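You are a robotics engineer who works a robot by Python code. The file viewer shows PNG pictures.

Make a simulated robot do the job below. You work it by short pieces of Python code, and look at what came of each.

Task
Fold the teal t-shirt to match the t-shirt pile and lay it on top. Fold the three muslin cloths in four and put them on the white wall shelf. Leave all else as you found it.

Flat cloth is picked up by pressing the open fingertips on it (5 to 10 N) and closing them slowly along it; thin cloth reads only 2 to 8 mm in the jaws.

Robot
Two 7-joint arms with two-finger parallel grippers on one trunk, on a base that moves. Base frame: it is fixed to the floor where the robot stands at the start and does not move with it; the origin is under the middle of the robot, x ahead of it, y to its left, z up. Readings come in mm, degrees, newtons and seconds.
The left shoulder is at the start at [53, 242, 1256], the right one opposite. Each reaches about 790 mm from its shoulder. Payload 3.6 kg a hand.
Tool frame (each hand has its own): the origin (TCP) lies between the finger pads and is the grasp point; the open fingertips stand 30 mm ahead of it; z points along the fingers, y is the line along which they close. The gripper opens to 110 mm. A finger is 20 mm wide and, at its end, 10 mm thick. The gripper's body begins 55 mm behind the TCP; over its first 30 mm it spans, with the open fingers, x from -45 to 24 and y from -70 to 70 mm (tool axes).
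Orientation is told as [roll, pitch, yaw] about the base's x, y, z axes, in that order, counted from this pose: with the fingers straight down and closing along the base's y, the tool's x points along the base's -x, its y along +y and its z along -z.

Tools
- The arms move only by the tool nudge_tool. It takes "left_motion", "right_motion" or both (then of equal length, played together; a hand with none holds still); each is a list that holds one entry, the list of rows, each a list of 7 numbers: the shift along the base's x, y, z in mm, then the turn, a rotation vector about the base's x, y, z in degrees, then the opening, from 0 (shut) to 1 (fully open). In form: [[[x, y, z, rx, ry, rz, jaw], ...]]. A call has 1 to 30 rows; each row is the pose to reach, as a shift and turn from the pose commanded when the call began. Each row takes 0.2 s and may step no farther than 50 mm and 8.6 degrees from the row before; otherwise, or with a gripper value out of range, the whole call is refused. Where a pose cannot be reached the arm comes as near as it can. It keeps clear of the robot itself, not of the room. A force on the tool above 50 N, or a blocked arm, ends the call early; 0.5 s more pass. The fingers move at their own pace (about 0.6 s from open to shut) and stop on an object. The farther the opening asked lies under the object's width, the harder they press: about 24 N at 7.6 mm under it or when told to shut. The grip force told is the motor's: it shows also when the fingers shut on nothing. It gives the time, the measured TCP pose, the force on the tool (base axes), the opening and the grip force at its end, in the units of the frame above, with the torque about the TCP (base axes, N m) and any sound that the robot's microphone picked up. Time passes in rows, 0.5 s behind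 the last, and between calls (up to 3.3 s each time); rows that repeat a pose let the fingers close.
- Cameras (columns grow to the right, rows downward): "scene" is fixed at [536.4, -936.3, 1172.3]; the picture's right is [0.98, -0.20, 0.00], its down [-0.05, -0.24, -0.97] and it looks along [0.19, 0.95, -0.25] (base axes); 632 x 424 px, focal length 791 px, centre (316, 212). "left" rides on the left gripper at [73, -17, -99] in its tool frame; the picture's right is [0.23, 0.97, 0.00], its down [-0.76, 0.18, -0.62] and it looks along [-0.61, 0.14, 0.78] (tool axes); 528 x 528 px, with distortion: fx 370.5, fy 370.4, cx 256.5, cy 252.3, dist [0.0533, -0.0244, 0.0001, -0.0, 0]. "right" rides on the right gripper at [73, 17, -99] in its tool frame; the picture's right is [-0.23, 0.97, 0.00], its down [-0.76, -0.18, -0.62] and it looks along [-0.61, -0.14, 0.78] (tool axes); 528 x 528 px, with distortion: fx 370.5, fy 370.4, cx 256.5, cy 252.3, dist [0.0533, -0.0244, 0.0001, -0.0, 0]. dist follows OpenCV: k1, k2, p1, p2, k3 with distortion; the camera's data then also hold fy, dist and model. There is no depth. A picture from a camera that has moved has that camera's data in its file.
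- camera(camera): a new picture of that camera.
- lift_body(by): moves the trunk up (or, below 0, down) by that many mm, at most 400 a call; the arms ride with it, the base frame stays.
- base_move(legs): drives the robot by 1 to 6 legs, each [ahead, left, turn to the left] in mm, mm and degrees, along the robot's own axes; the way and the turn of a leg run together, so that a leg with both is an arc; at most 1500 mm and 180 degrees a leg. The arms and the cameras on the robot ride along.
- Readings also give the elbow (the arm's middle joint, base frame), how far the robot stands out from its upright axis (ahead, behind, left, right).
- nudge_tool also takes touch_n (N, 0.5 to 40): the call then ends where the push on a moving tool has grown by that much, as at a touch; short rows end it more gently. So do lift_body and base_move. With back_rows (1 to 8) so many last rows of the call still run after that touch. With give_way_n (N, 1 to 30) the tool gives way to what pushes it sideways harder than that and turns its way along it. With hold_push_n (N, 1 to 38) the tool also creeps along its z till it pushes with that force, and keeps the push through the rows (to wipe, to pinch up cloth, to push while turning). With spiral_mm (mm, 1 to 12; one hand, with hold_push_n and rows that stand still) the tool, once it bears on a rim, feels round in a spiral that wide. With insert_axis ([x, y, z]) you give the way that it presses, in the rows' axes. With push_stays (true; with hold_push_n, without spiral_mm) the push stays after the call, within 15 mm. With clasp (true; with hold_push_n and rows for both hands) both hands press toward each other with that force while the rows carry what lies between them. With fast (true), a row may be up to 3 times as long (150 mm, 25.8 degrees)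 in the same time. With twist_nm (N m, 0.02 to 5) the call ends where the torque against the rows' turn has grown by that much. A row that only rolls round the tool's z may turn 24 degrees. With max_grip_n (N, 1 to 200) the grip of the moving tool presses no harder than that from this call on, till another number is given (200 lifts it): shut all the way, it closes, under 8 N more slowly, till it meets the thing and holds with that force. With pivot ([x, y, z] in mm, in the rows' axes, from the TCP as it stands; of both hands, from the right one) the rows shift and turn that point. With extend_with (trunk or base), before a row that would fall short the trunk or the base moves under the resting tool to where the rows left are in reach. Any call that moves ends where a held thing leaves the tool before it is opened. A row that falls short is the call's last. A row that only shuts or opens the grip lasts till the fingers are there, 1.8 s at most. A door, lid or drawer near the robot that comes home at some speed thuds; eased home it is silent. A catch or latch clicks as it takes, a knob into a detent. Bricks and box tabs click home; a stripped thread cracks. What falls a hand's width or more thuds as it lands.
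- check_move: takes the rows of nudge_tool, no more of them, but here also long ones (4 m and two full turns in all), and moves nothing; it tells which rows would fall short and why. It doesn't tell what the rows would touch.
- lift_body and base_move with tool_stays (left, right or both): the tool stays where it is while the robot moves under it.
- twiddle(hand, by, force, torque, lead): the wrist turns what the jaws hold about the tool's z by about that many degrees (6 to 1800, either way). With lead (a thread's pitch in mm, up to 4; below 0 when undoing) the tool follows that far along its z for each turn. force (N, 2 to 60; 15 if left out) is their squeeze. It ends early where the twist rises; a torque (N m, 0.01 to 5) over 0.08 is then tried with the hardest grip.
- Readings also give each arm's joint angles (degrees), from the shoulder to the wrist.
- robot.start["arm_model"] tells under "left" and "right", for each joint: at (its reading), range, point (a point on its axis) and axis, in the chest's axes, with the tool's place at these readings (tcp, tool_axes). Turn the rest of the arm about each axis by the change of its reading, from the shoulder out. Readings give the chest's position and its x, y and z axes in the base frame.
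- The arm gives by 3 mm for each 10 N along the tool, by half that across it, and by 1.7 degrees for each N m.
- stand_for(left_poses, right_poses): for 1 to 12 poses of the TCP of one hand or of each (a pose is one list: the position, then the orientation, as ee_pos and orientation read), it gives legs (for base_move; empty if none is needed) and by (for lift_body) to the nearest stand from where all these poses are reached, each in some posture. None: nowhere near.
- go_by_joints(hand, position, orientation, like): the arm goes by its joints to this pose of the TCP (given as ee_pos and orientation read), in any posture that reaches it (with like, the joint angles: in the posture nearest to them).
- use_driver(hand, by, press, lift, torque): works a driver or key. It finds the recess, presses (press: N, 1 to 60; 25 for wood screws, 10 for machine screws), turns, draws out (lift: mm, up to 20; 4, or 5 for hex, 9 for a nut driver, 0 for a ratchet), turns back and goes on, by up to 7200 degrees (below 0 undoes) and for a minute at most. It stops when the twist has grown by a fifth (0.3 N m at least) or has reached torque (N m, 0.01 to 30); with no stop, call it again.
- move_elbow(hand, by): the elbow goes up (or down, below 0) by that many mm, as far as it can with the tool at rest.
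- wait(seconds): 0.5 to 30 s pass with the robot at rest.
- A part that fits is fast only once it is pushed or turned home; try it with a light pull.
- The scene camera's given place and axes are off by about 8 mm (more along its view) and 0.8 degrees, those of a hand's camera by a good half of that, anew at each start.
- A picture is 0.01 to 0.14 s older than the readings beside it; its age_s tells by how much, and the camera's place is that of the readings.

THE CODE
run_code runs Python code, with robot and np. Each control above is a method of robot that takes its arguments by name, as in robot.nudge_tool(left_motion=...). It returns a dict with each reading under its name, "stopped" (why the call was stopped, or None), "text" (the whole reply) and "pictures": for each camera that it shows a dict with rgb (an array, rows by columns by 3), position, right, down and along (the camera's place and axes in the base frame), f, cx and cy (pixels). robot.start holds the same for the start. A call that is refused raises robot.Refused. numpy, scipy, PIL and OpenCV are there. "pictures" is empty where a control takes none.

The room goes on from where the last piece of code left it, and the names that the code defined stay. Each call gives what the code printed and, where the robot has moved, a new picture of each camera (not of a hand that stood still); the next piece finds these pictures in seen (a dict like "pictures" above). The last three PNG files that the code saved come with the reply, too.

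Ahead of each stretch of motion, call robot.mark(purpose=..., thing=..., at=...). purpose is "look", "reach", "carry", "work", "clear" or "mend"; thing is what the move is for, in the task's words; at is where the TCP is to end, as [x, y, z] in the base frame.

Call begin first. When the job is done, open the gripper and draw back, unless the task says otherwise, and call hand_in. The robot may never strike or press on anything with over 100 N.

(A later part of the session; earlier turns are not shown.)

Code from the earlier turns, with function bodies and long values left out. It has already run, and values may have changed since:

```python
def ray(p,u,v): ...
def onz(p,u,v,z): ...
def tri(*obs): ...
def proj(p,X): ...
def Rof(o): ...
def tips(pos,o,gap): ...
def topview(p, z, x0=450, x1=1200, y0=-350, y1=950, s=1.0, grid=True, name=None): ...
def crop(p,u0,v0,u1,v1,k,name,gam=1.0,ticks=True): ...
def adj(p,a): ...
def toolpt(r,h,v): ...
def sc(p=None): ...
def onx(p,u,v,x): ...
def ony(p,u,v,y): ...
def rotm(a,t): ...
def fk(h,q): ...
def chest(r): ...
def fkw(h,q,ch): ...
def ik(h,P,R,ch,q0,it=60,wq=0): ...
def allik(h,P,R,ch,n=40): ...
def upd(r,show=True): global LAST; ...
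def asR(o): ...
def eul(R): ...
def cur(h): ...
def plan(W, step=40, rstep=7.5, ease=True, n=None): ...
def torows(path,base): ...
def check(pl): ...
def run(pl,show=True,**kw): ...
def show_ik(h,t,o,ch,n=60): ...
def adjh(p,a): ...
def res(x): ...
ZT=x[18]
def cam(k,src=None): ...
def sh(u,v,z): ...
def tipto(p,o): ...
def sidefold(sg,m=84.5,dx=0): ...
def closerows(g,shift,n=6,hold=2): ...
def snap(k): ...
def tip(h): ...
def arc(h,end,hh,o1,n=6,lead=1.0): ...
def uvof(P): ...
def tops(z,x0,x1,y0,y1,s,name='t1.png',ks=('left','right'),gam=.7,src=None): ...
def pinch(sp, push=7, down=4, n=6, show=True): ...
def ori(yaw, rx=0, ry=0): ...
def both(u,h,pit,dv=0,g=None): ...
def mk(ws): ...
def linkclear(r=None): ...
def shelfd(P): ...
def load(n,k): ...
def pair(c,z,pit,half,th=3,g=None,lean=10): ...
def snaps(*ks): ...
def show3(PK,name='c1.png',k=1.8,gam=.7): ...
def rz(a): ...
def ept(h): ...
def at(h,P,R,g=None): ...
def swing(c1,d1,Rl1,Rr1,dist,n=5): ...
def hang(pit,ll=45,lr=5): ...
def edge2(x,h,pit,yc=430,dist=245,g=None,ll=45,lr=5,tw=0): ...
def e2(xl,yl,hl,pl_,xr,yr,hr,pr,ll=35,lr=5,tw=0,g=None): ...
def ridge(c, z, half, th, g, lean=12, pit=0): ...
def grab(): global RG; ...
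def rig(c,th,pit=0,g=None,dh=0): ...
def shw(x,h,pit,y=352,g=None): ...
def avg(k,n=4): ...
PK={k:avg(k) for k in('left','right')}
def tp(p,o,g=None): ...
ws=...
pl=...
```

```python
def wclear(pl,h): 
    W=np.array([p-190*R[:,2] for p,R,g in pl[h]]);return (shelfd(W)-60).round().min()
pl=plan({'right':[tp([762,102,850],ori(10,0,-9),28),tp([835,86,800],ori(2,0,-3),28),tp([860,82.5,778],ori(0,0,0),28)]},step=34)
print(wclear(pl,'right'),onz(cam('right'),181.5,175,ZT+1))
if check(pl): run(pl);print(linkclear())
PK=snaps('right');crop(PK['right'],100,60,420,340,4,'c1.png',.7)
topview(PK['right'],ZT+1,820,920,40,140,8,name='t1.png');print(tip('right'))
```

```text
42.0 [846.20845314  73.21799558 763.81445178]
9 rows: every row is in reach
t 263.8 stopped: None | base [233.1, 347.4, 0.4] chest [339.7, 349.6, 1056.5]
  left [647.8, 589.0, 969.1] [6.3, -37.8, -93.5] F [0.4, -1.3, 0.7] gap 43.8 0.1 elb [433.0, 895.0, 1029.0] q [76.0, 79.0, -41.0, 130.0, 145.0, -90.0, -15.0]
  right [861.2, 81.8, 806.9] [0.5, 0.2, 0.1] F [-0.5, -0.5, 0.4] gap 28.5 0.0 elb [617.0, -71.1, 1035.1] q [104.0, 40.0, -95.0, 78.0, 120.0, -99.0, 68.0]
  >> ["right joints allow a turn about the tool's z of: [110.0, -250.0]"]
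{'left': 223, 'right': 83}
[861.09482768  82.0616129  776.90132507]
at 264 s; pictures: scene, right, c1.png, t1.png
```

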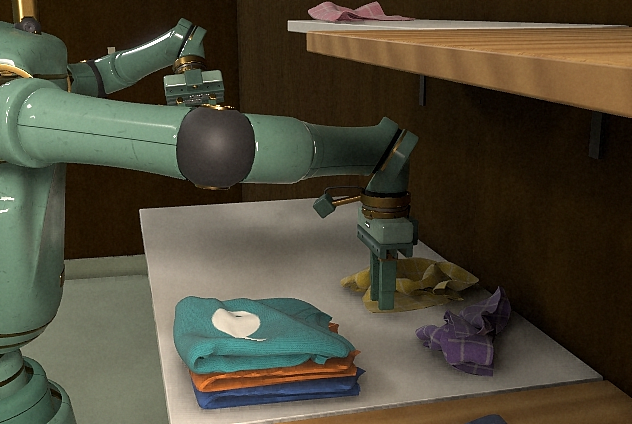

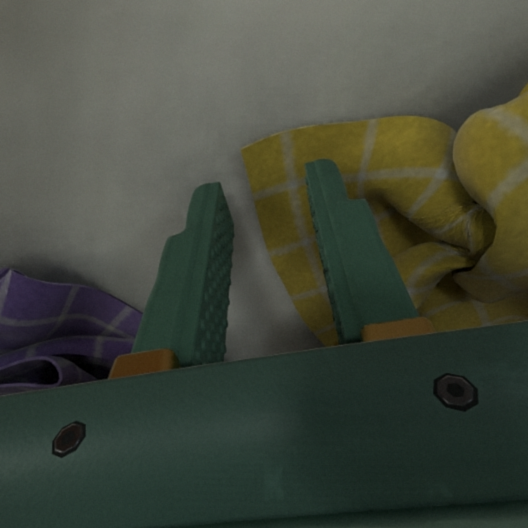

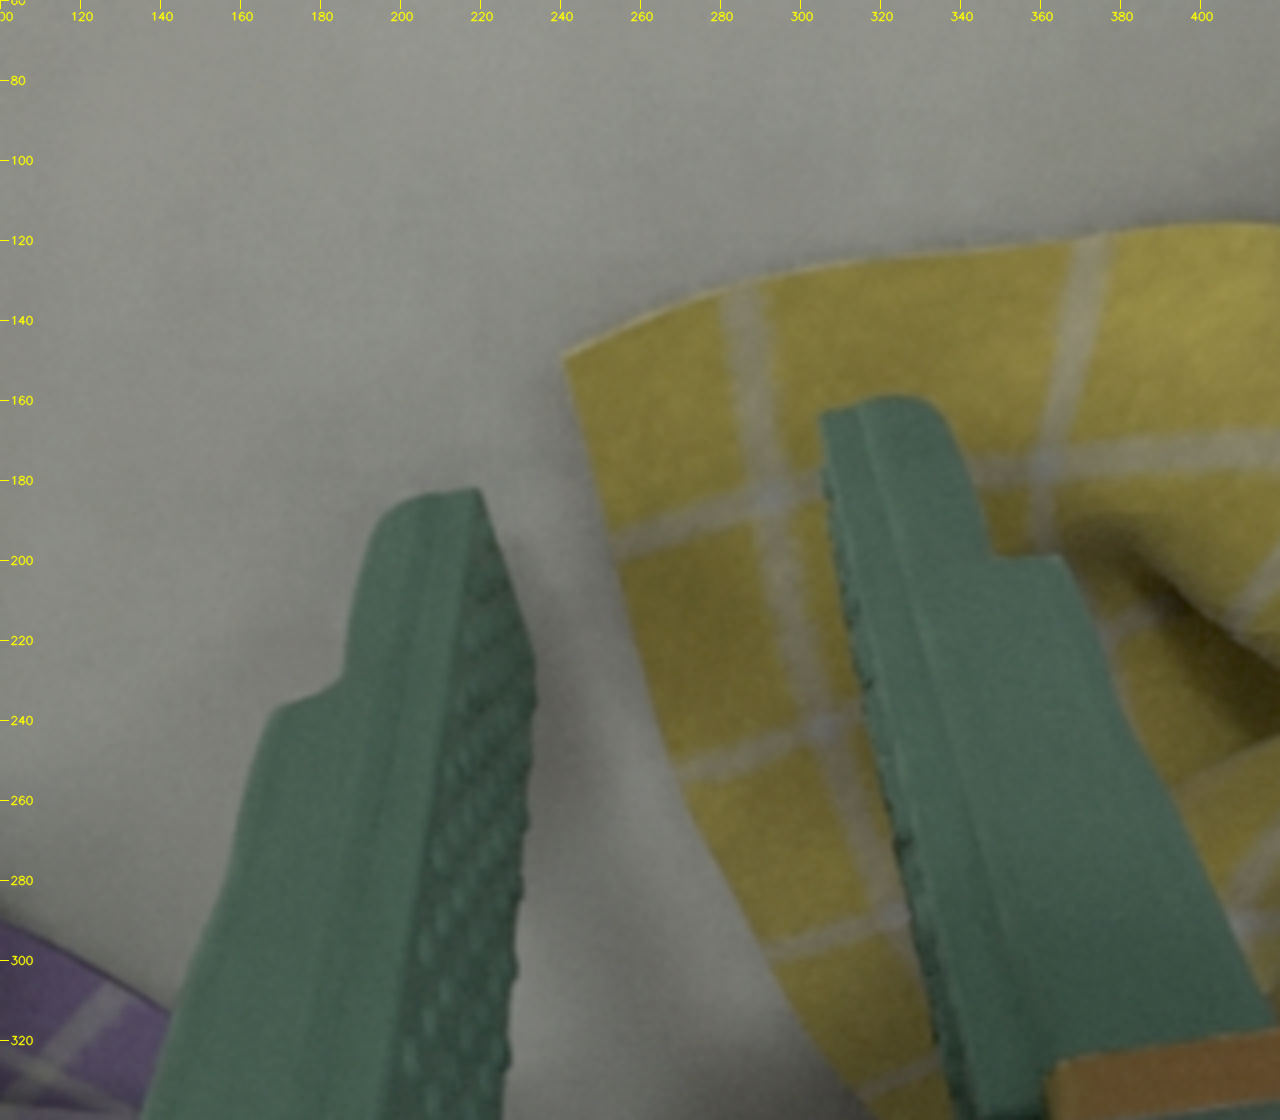

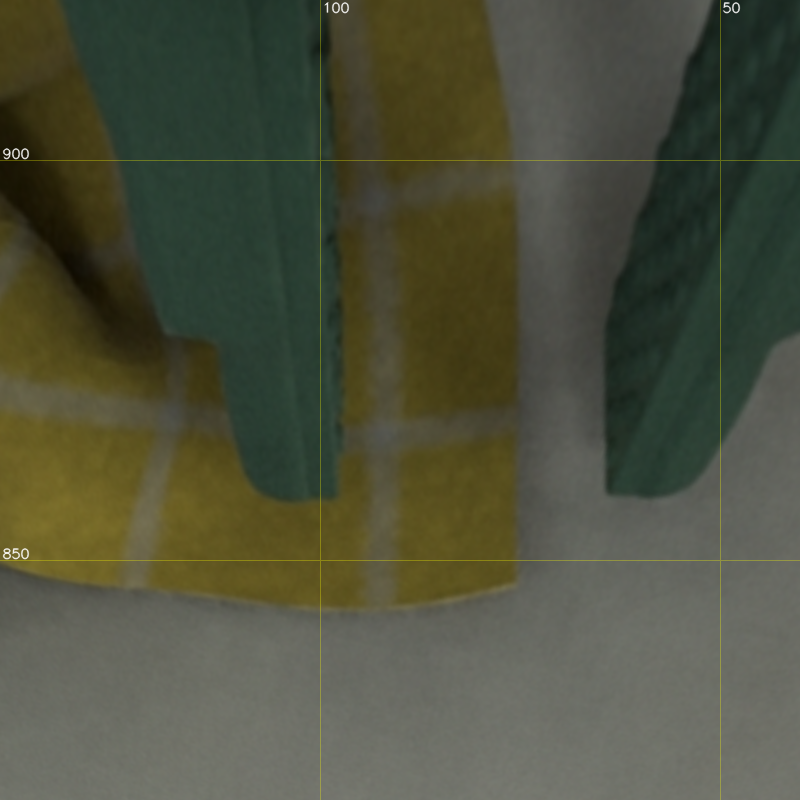

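```python
robot.mark(purpose='work',thing='yellow muslin cloth',at=[860,98,795])
r=pinch({'right':((0,11.5),(-1,4.5))},push=7,down=10)
PK=snaps('right','scene');crop(PK['right'],130,60,420,340,4,'c1.png',.7);
```

```text
press {'right': ([860.6, 86.1, 797.0], [-0.3, -2.4, 8.9])}
t 271.6 stopped: None | base [233.1, 347.4, 0.4] chest [339.2, 349.7, 1056.6]
  left [647.3, 589.2, 969.3] [6.4, -37.8, -93.5] F [0.6, -1.0, 0.9] gap 43.8 0.1 elb [433.1, 895.2, 1029.1] q [76.0, 79.0, -41.0, 130.0, 145.0, -90.0, -15.0]
  right [860.6, 98.5, 796.9] [0.4, -0.1, -0.2] F [-0.3, -2.3, 8.1] gap 3.2 3.7 elb [622.3, -62.1, 1028.9] q [102.0, 39.0, -95.0, 78.0, 118.0, -98.0, 70.0]
  >> ["right joints allow a turn about the tool's z of: [110.0, -250.0]"]
at 272 s; pictures: scene, right, c1.png
```

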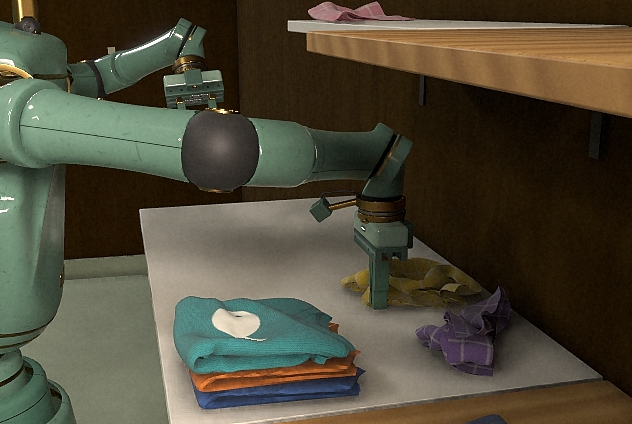

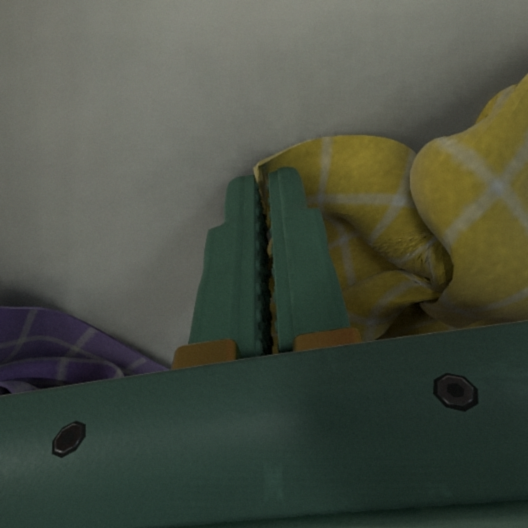

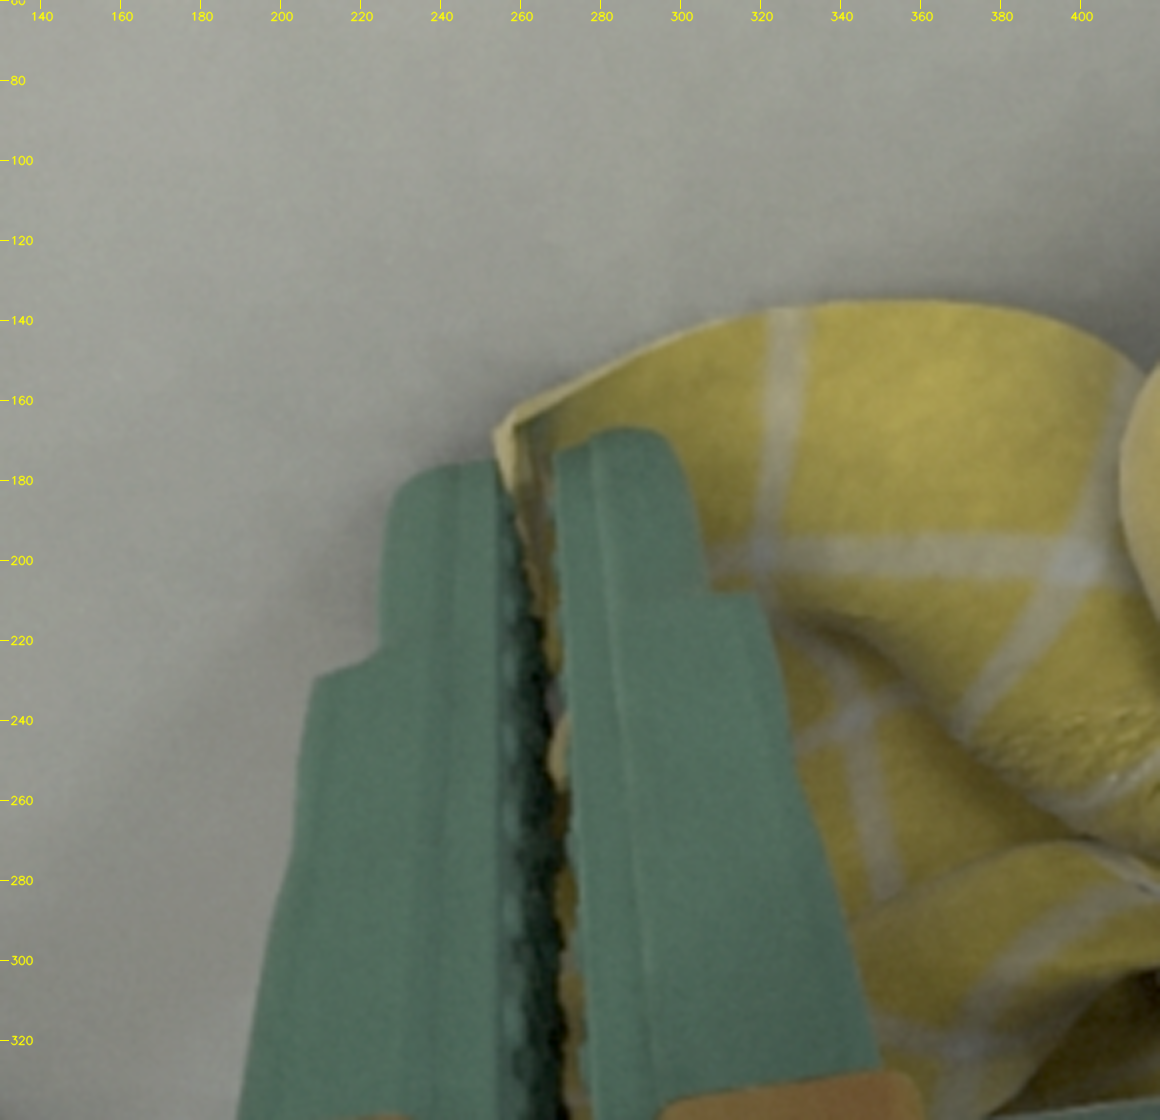

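```python
def pre(pl,dz=(1,2.5,4.5)):
    # a few short rows first, so that the jaws finish closing as the press comes off
    return {h:[(cur(h)[0]+[0,0,z],cur(h)[1],cur(h)[2]) for z in dz]+[(p+[0,0,max(0,dz[-1]-i*1.5)],R,g) for i,(p,R,g) in enumerate(v)] for h,v in pl.items()}
robot.mark(purpose='carry',thing='yellow muslin cloth',at=[670,240,1133])
pl=pre(plan({'right':[tp([845,104,800],ori(3,0,-6)),tp([780,140,868],ori(20,0,-20)),tp([712,190,980],ori(50,-8,-20)),tp([674,227,1080],ori(82,-19,-4)),tp([670,230,1108],ori(90,-22,0))]},step=32,rstep=6.5),(1,2.5,4,6))
print(wclear(pl,'right'))
if check(pl): run(pl);print(linkclear())
PK=snaps('left','right','scene');show3(PK,'c1.png',1.8,.6)
crop(PK['scene'],170,30,350,310,4,'s1.png',.7);
```

```text
40.0
23 rows: right hand would fall short: row 20, 21, 22, 23 (row 20: joint 5 at its end (1 is at the shoulder); short by 17.0 mm and 7.0 degrees; another posture of the arm reaches the last pose; with extend_with the robot looks for a place from which the rows are in reach)
at 272 s; pictures: scene, c1.png, s1.png
```

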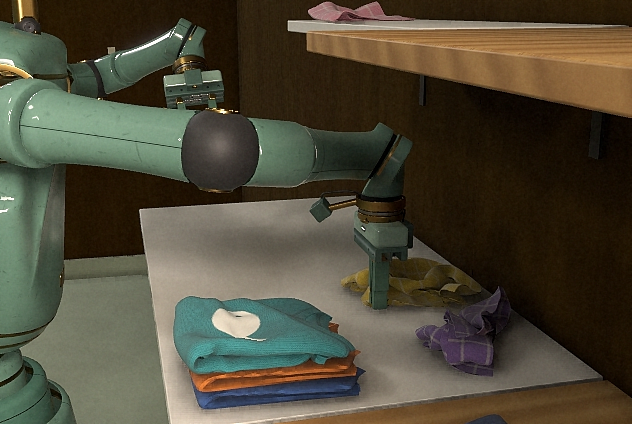

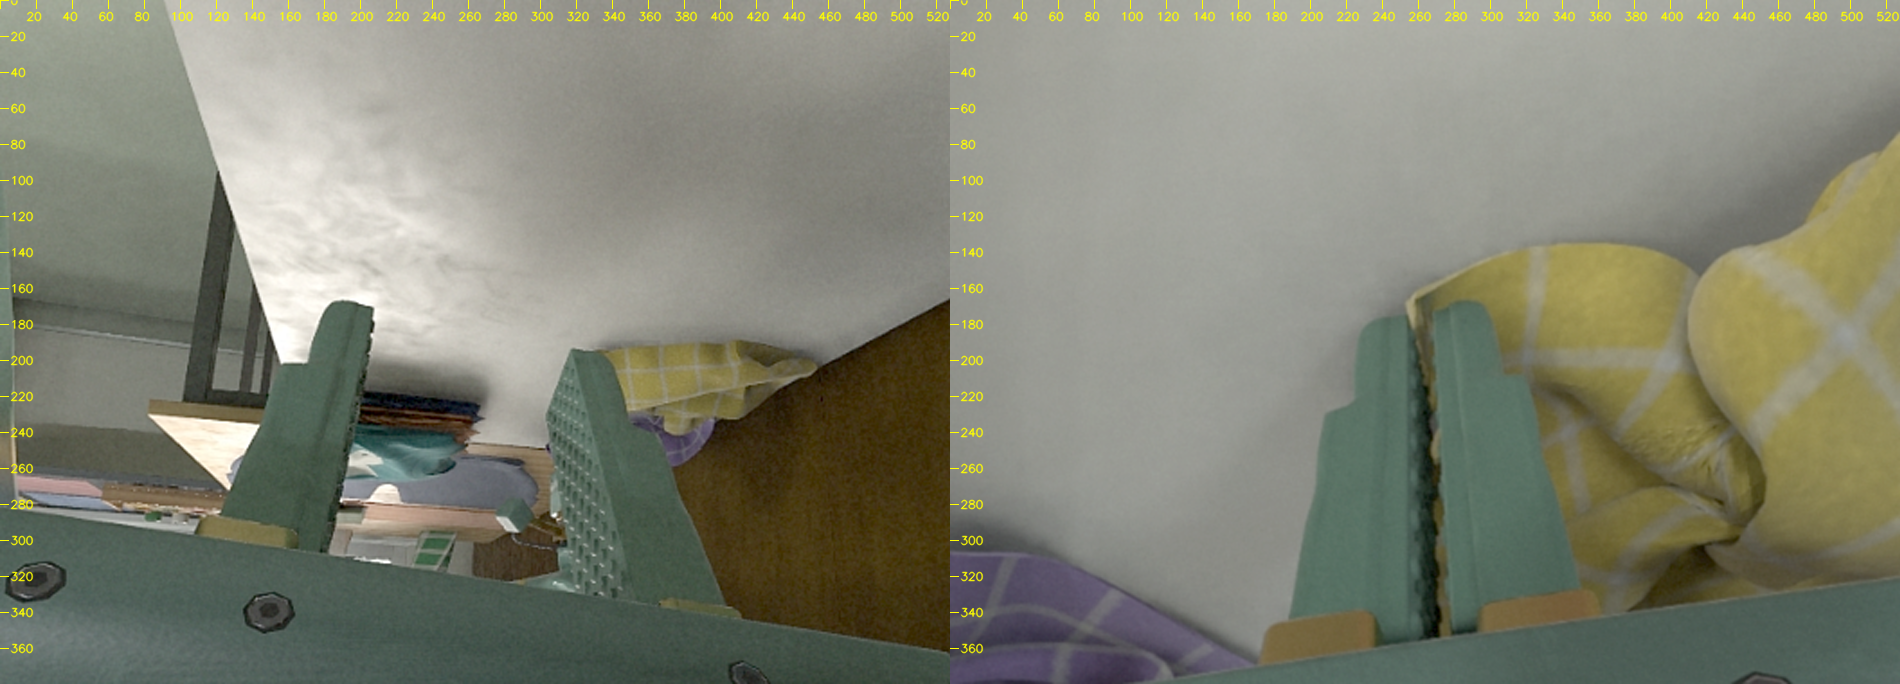

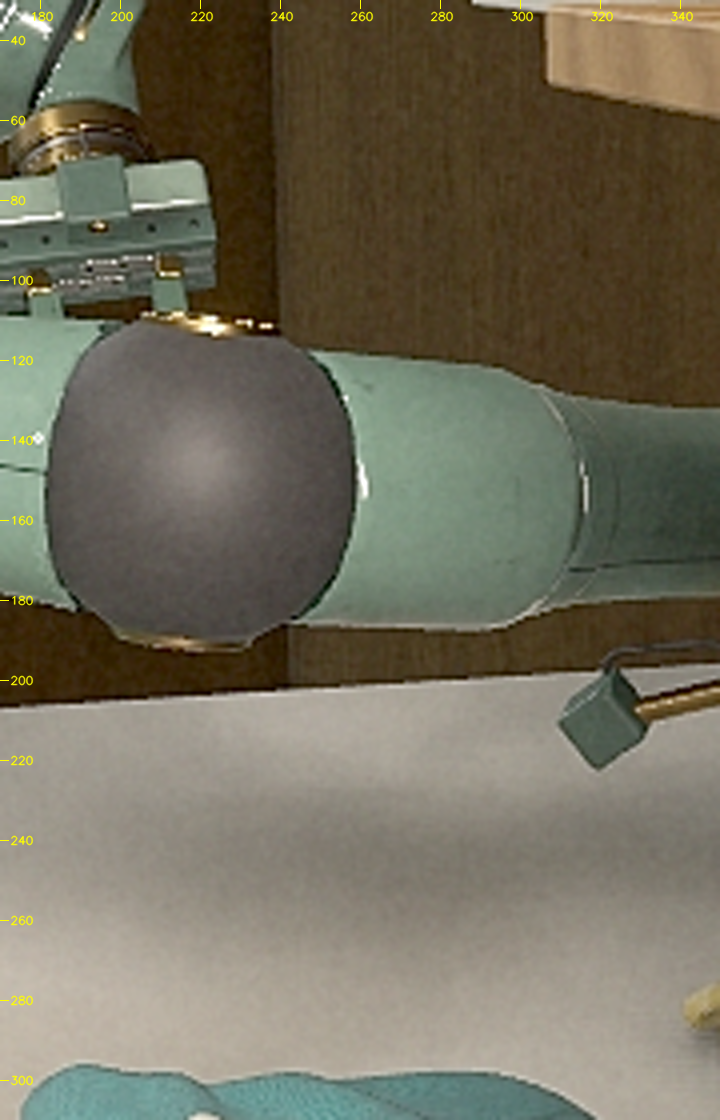

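```python
for P,o in [([670,230,1108],(90,-10,-15)),([670,230,1108],(90,0,-15)),([680,200,1108],(90,-15,-22)),([680,200,1108],(90,-22,-25)),([680,170,1108],(90,-22,-15)),([680,230,1108],(130,-15,-25))]:
    o=np.array(o,float)
    pl=pre(plan({'right':[tp([845,104,800],ori(3,0,-6)),tp([780,130,868],ori(20,0,-20)),tp([715,(P[1]+110)/2,980],ori(o[0]*.55,o[1]*.3,-24)),tp(P,ori(*o))]},step=32,rstep=6.5),(1,2.5,4,6))
    print(P,o,wclear(pl,'right'));check(pl)
```

```text
[670, 230, 1108] [ 90. -10. -15.] 40.0
22 rows: every row is in reach
[670, 230, 1108] [ 90.   0. -15.] 40.0
22 rows: every row is in reach
[680, 200, 1108] [ 90. -15. -22.] 40.0
22 rows: every row is in reach
[680, 200, 1108] [ 90. -22. -25.] 40.0
22 rows: every row is in reach
[680, 170, 1108] [ 90. -22. -15.] 40.0
22 rows: right hand would fall short: row 22 (row 22: joint 1, 5 at its end (1 is at the shoulder); short by 8.0 mm and 3.0 degrees; another posture of the arm reaches the last pose; with extend_with the robot looks for a place from which the rows are in reach)
[680, 230, 1108] [130. -15. -25.] 39.0
28 rows: every row is in reach
at 272 s; pictures: scene
```

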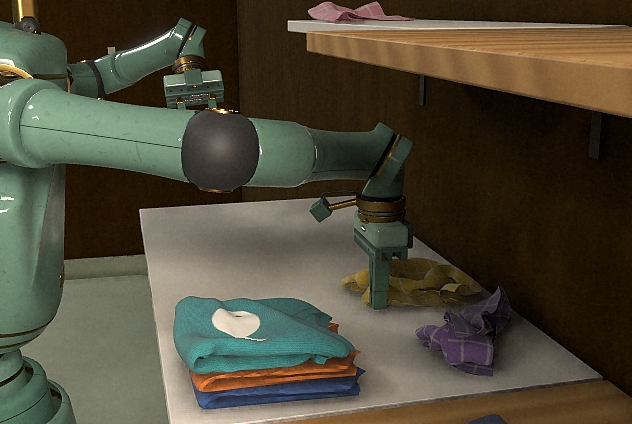

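```python
P=[680,215,1108];o=np.array((90,-18,-21),float)
robot.mark(purpose='carry',thing='yellow muslin cloth',at=[670,224,1135])
pl=pre(plan({'right':[tp([845,104,800],ori(3,0,-6)),tp([780,130,868],ori(20,0,-20)),tp([715,165,980],ori(o[0]*.55,o[1]*.3,-24)),tp(P,ori(*o))]},step=32,rstep=6.5),(1,2.5,4,6))
if check(pl): run(pl);print(linkclear())
PK=snaps('left','right','scene');show3(PK,'c1.png',1.8,.6)
crop(PK['scene'],170,30,350,310,4,'s1.png',.7);
```

```text
22 rows: every row is in reach
t 276.6 stopped: None | base [233.0, 347.4, 0.4] chest [339.5, 349.6, 1056.8]
  left [647.7, 589.0, 969.1] [6.3, -37.8, -93.5] F [0.6, -1.2, 0.9] gap 43.8 0.0 elb [433.3, 894.0, 1029.0] q [76.0, 79.0, -41.0, 130.0, 145.0, -90.0, -15.0]
  right [670.1, 224.0, 1131.8] [-22.4, 16.9, 83.4] F [0.2, -1.1, 0.0] gap 3.0 2.4 elb [543.1, 0.8, 1282.2] q [159.0, 26.0, -98.0, 111.0, 164.0, -131.0, 40.0]
  >> ["right joints allow a turn about the tool's z of: [140.0, -210.0]"]
{'left': 223, 'right': 94}
at 277 s; pictures: scene, right, c1.png, s1.png
```

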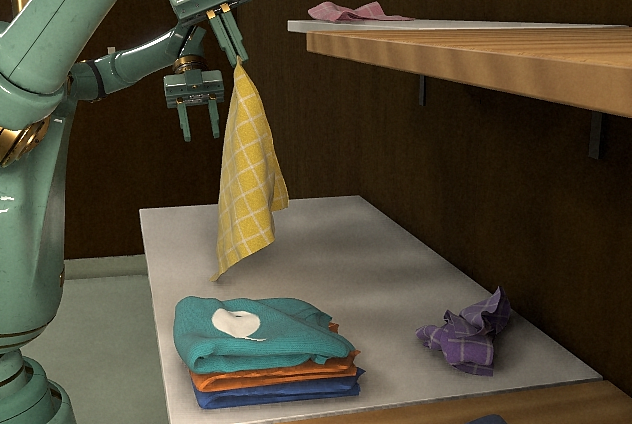

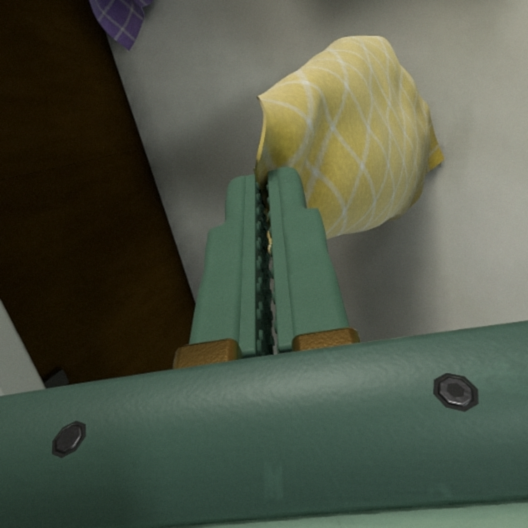

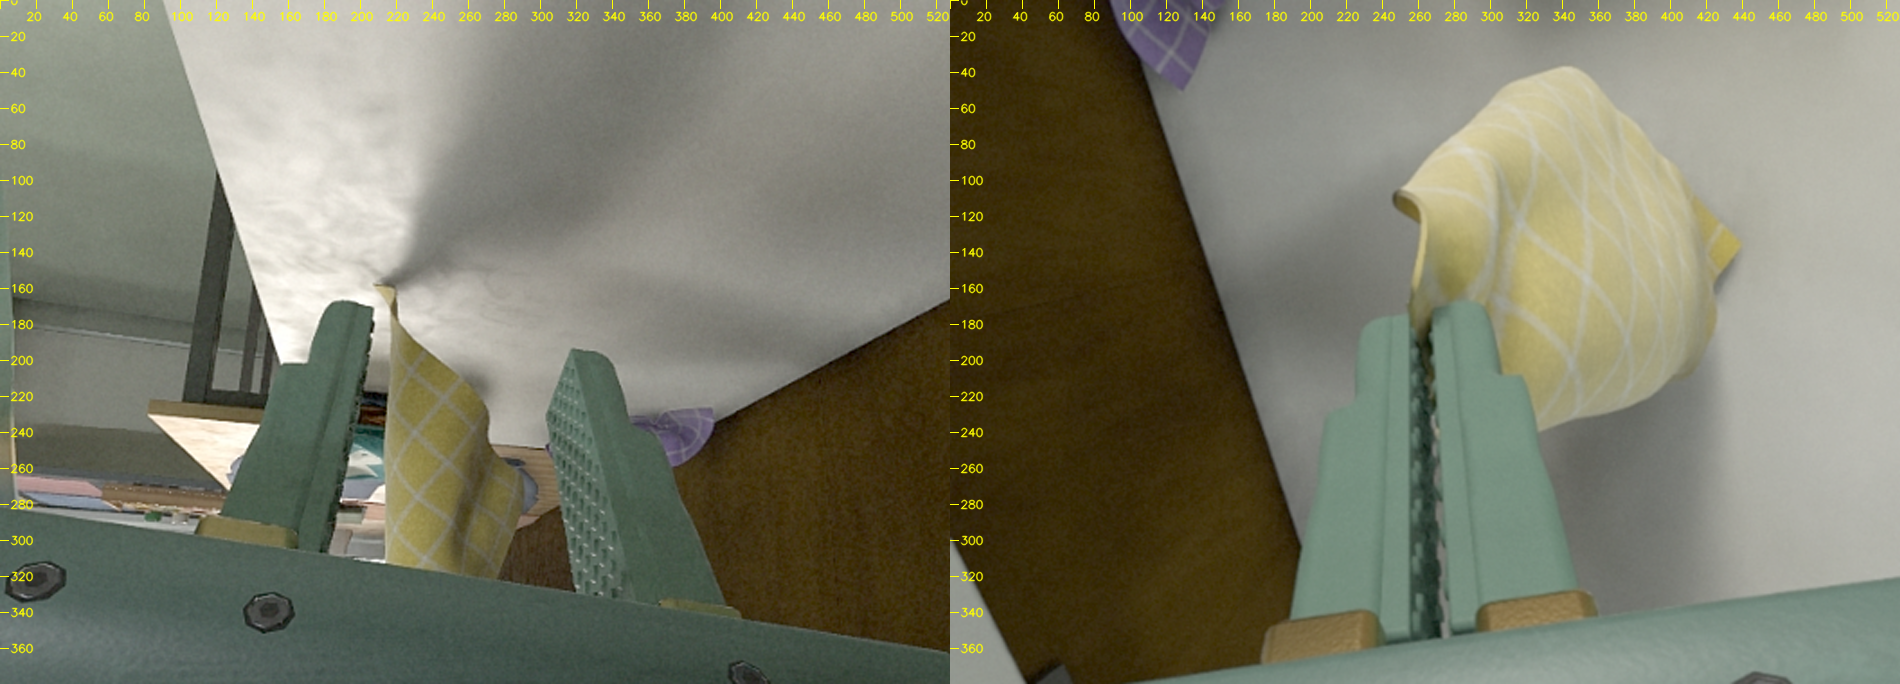

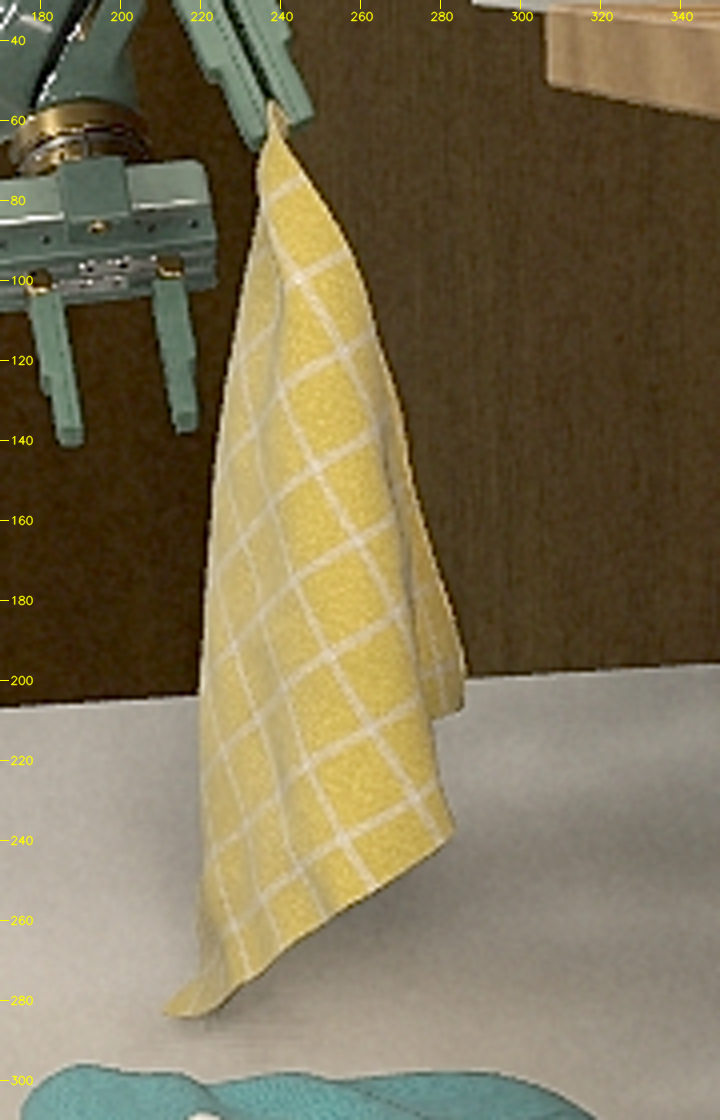

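```python
PK={k:avg(k,3) for k in('left','right','scene')}
crop(PK['left'],190,140,320,330,6,'c1.png',.7);crop(PK['scene'],200,150,310,300,7,'s1.png',.7);crop(PK['right'],225,20,455,250,4.5,'c2.png',1.2)
print(tip('right'))
```

```text
[ 680.52960668  214.67643447 1105.26145388]
at 280 s; pictures: c1.png, s1.png, c2.png
```

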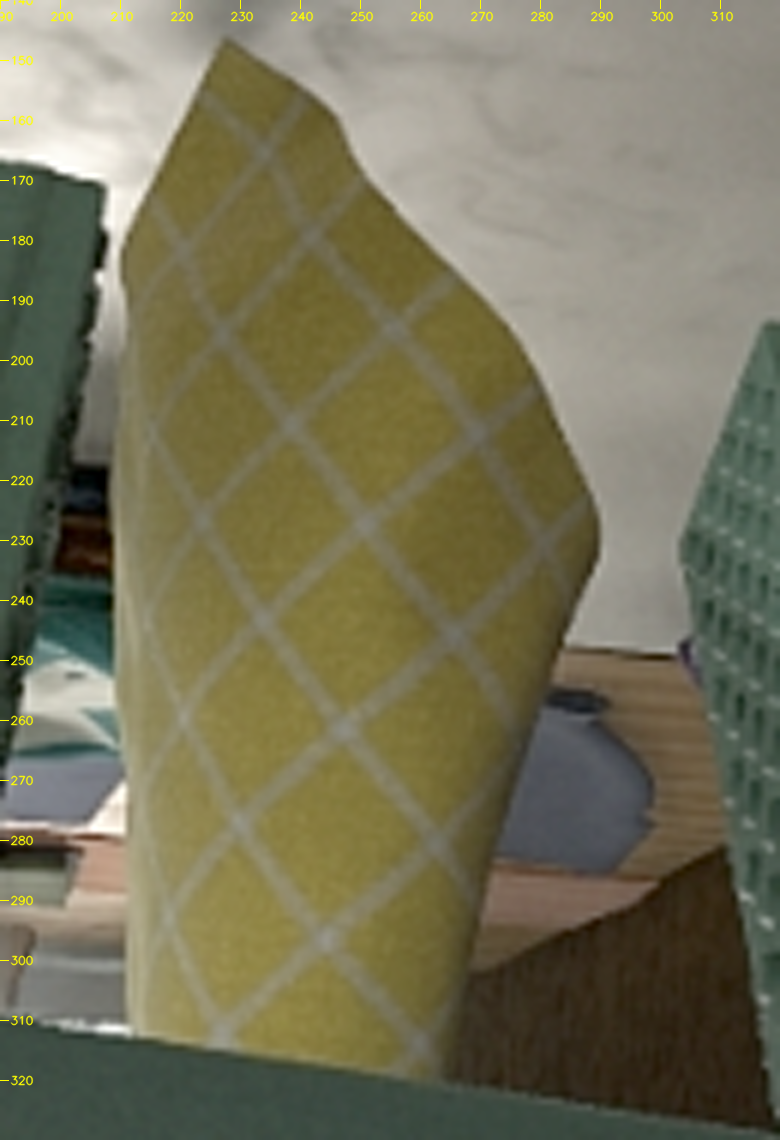

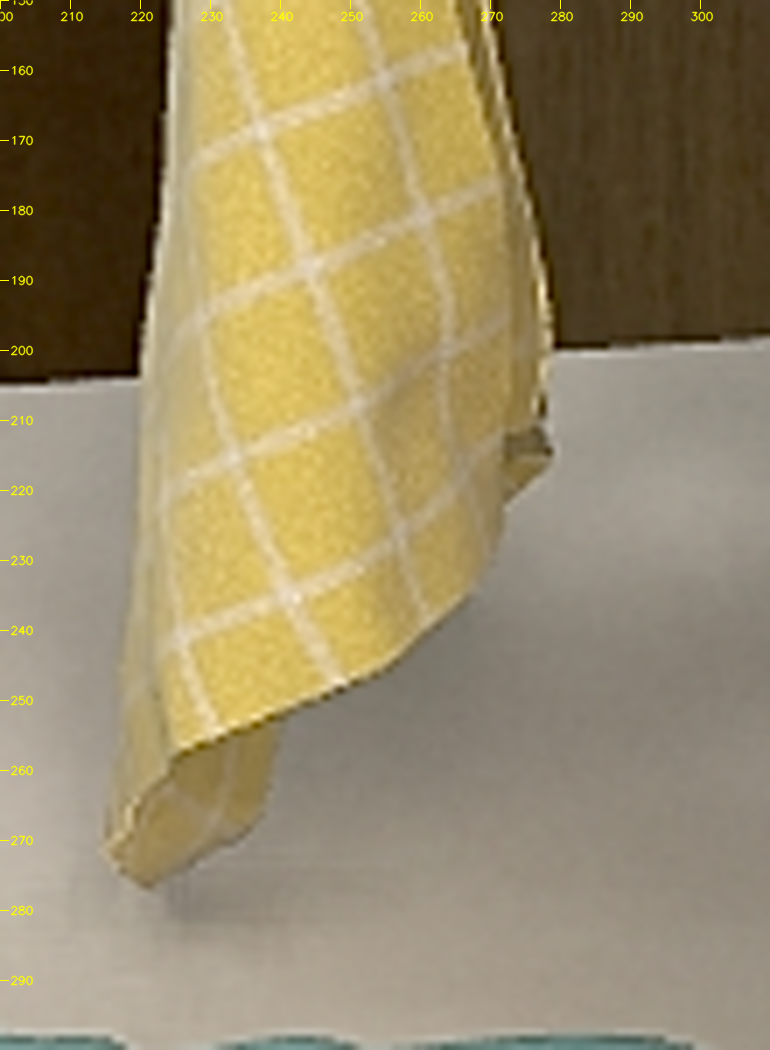

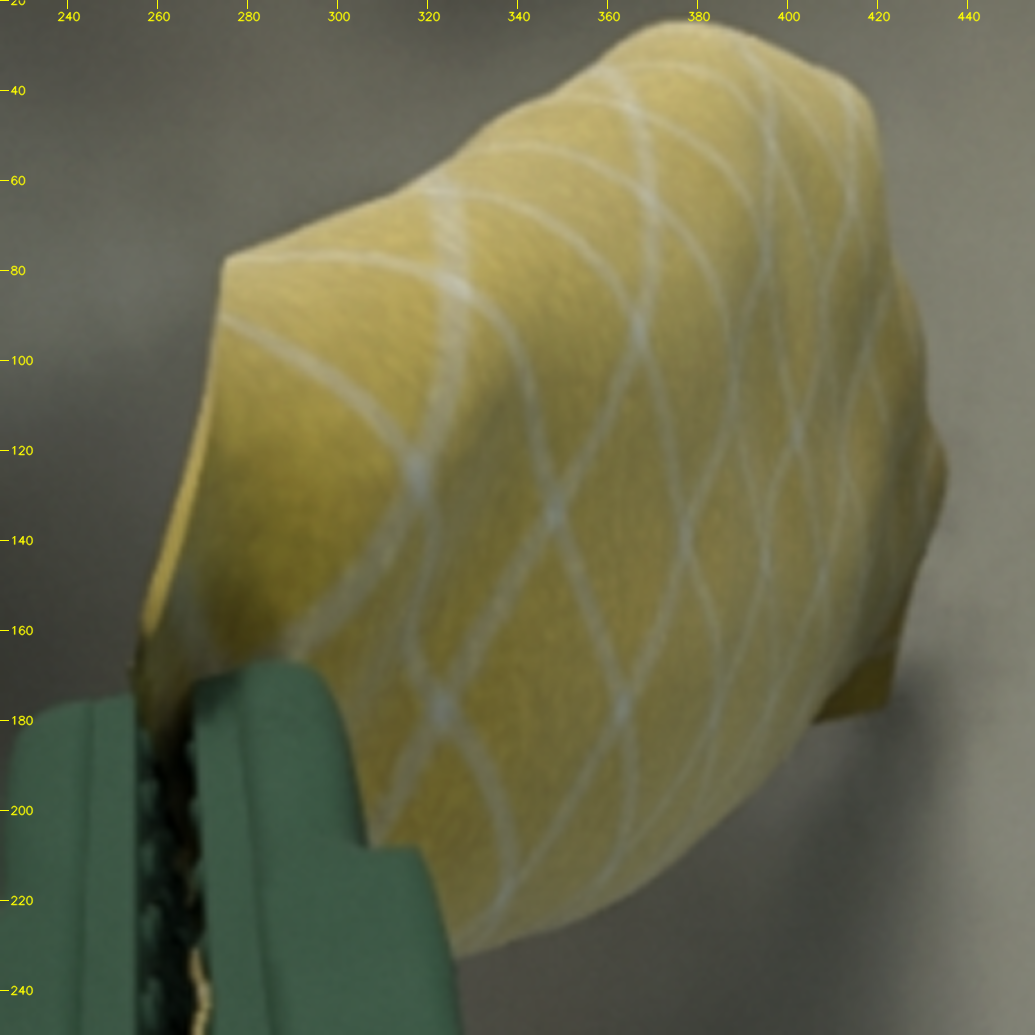

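```python
robot.mark(purpose='work',thing='yellow muslin cloth',at=[682,305,1090])
pl=plan({'right':[tp([697,222,1088],ori(108,-16,-19)),tp([703,255,1072],ori(145,-8,-19)),tp([693,308,1064],ori(180,0,-20))]},step=14,rstep=6)
print(wclear(pl,'right'))
if check(pl): run(pl);print(linkclear())
PK=snaps('left','right','scene');show3(PK,'c1.png',1.8,.6)
crop(PK['scene'],170,60,330,300,4.5,'s1.png',.7);
```

```text
138.0
17 rows: every row is in reach
t 283.9 stopped: None | base [233.0, 347.4, 0.4] chest [339.0, 349.8, 1057.9]
  left [647.8, 589.1, 969.0] [6.3, -37.8, -93.5] F [0.6, -1.1, 0.8] gap 43.8 0.1 elb [432.0, 893.8, 1030.2] q [75.0, 79.0, -42.0, 130.0, 144.0, -89.0, -15.0]
  right [682.9, 308.6, 1092.1] [0.1, 20.2, -179.8] F [-0.6, -1.1, -0.1] gap 3.0 2.7 elb [630.0, 31.2, 1189.8] q [132.0, 20.0, -74.0, 110.0, 150.0, -133.0, -39.0]
  >> ["right joints allow a turn about the tool's z of: [250.0, -150.0]"]
{'left': 223, 'right': 78}
at 284 s; pictures: scene, right, c1.png, s1.png
```

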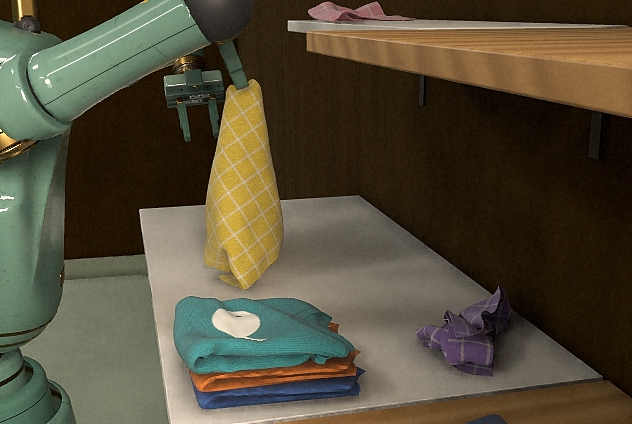

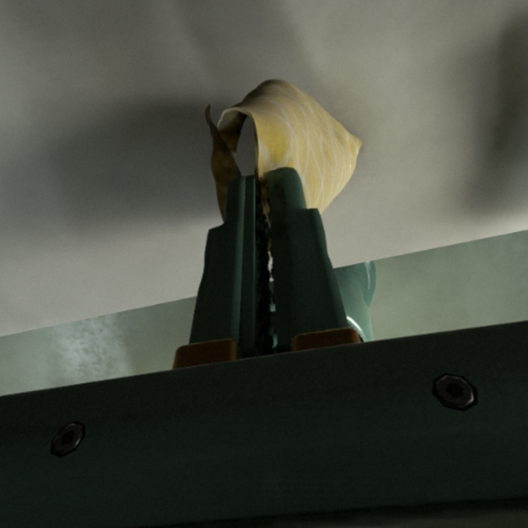

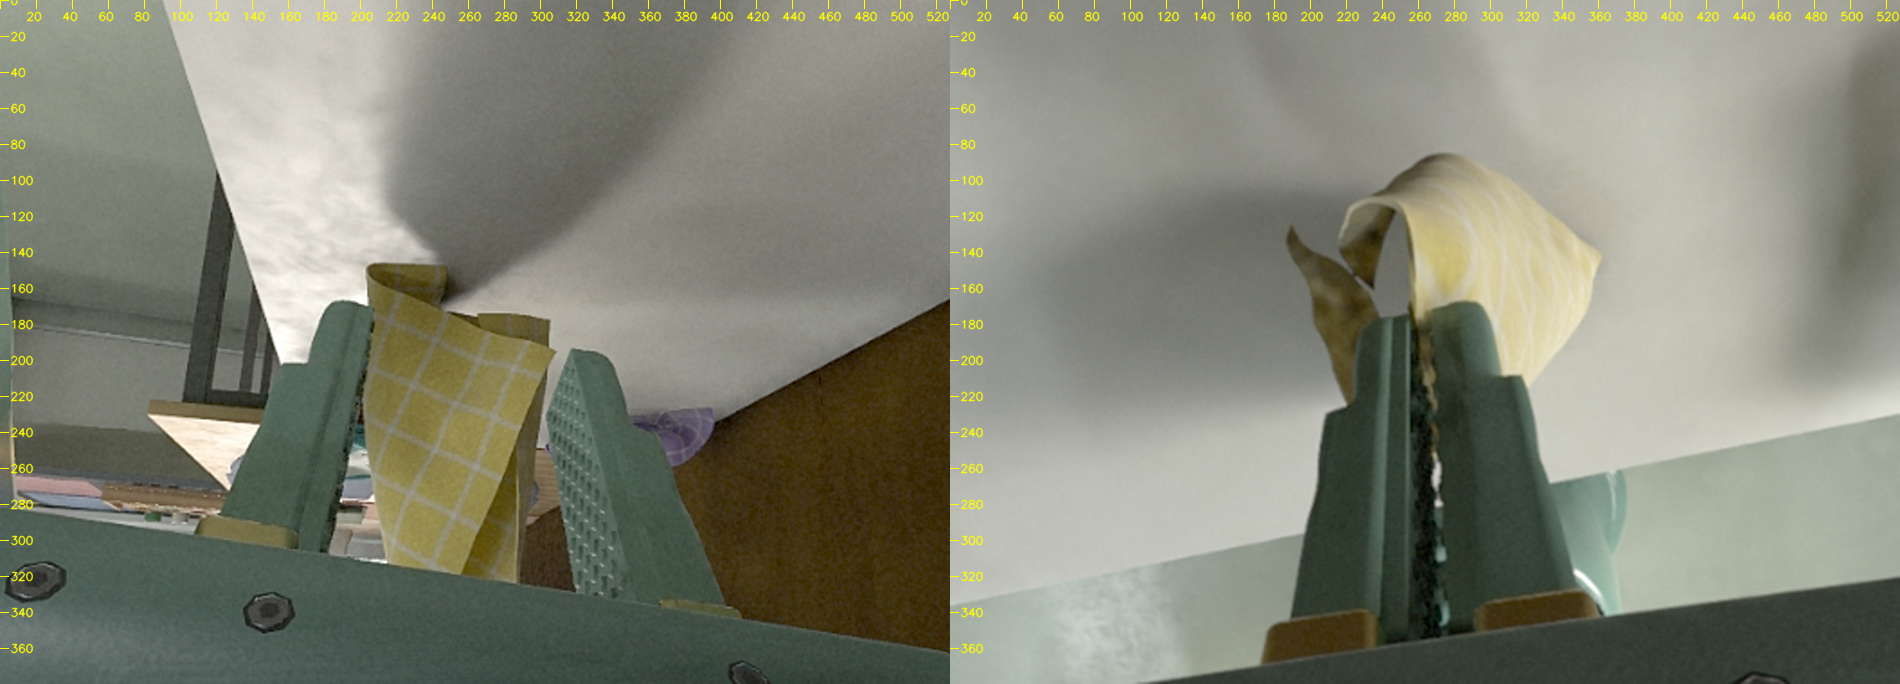

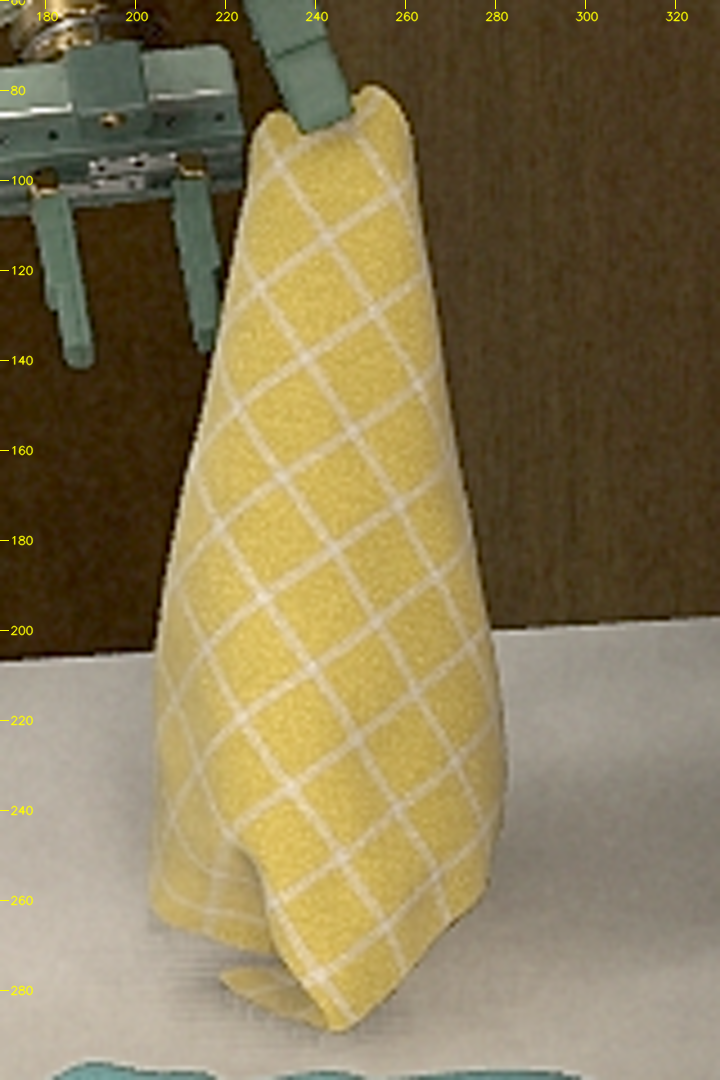

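```python
PK={k:avg(k,3) for k in('left','right','scene')}
crop(PK['left'],195,135,325,330,6,'c1.png',.7);crop(PK['scene'],205,50,285,130,10,'s1.png',.7);crop(PK['right'],175,70,375,240,5.5,'c2.png',.8)
```

```text
at 287 s; pictures: c1.png, s1.png, c2.png
```

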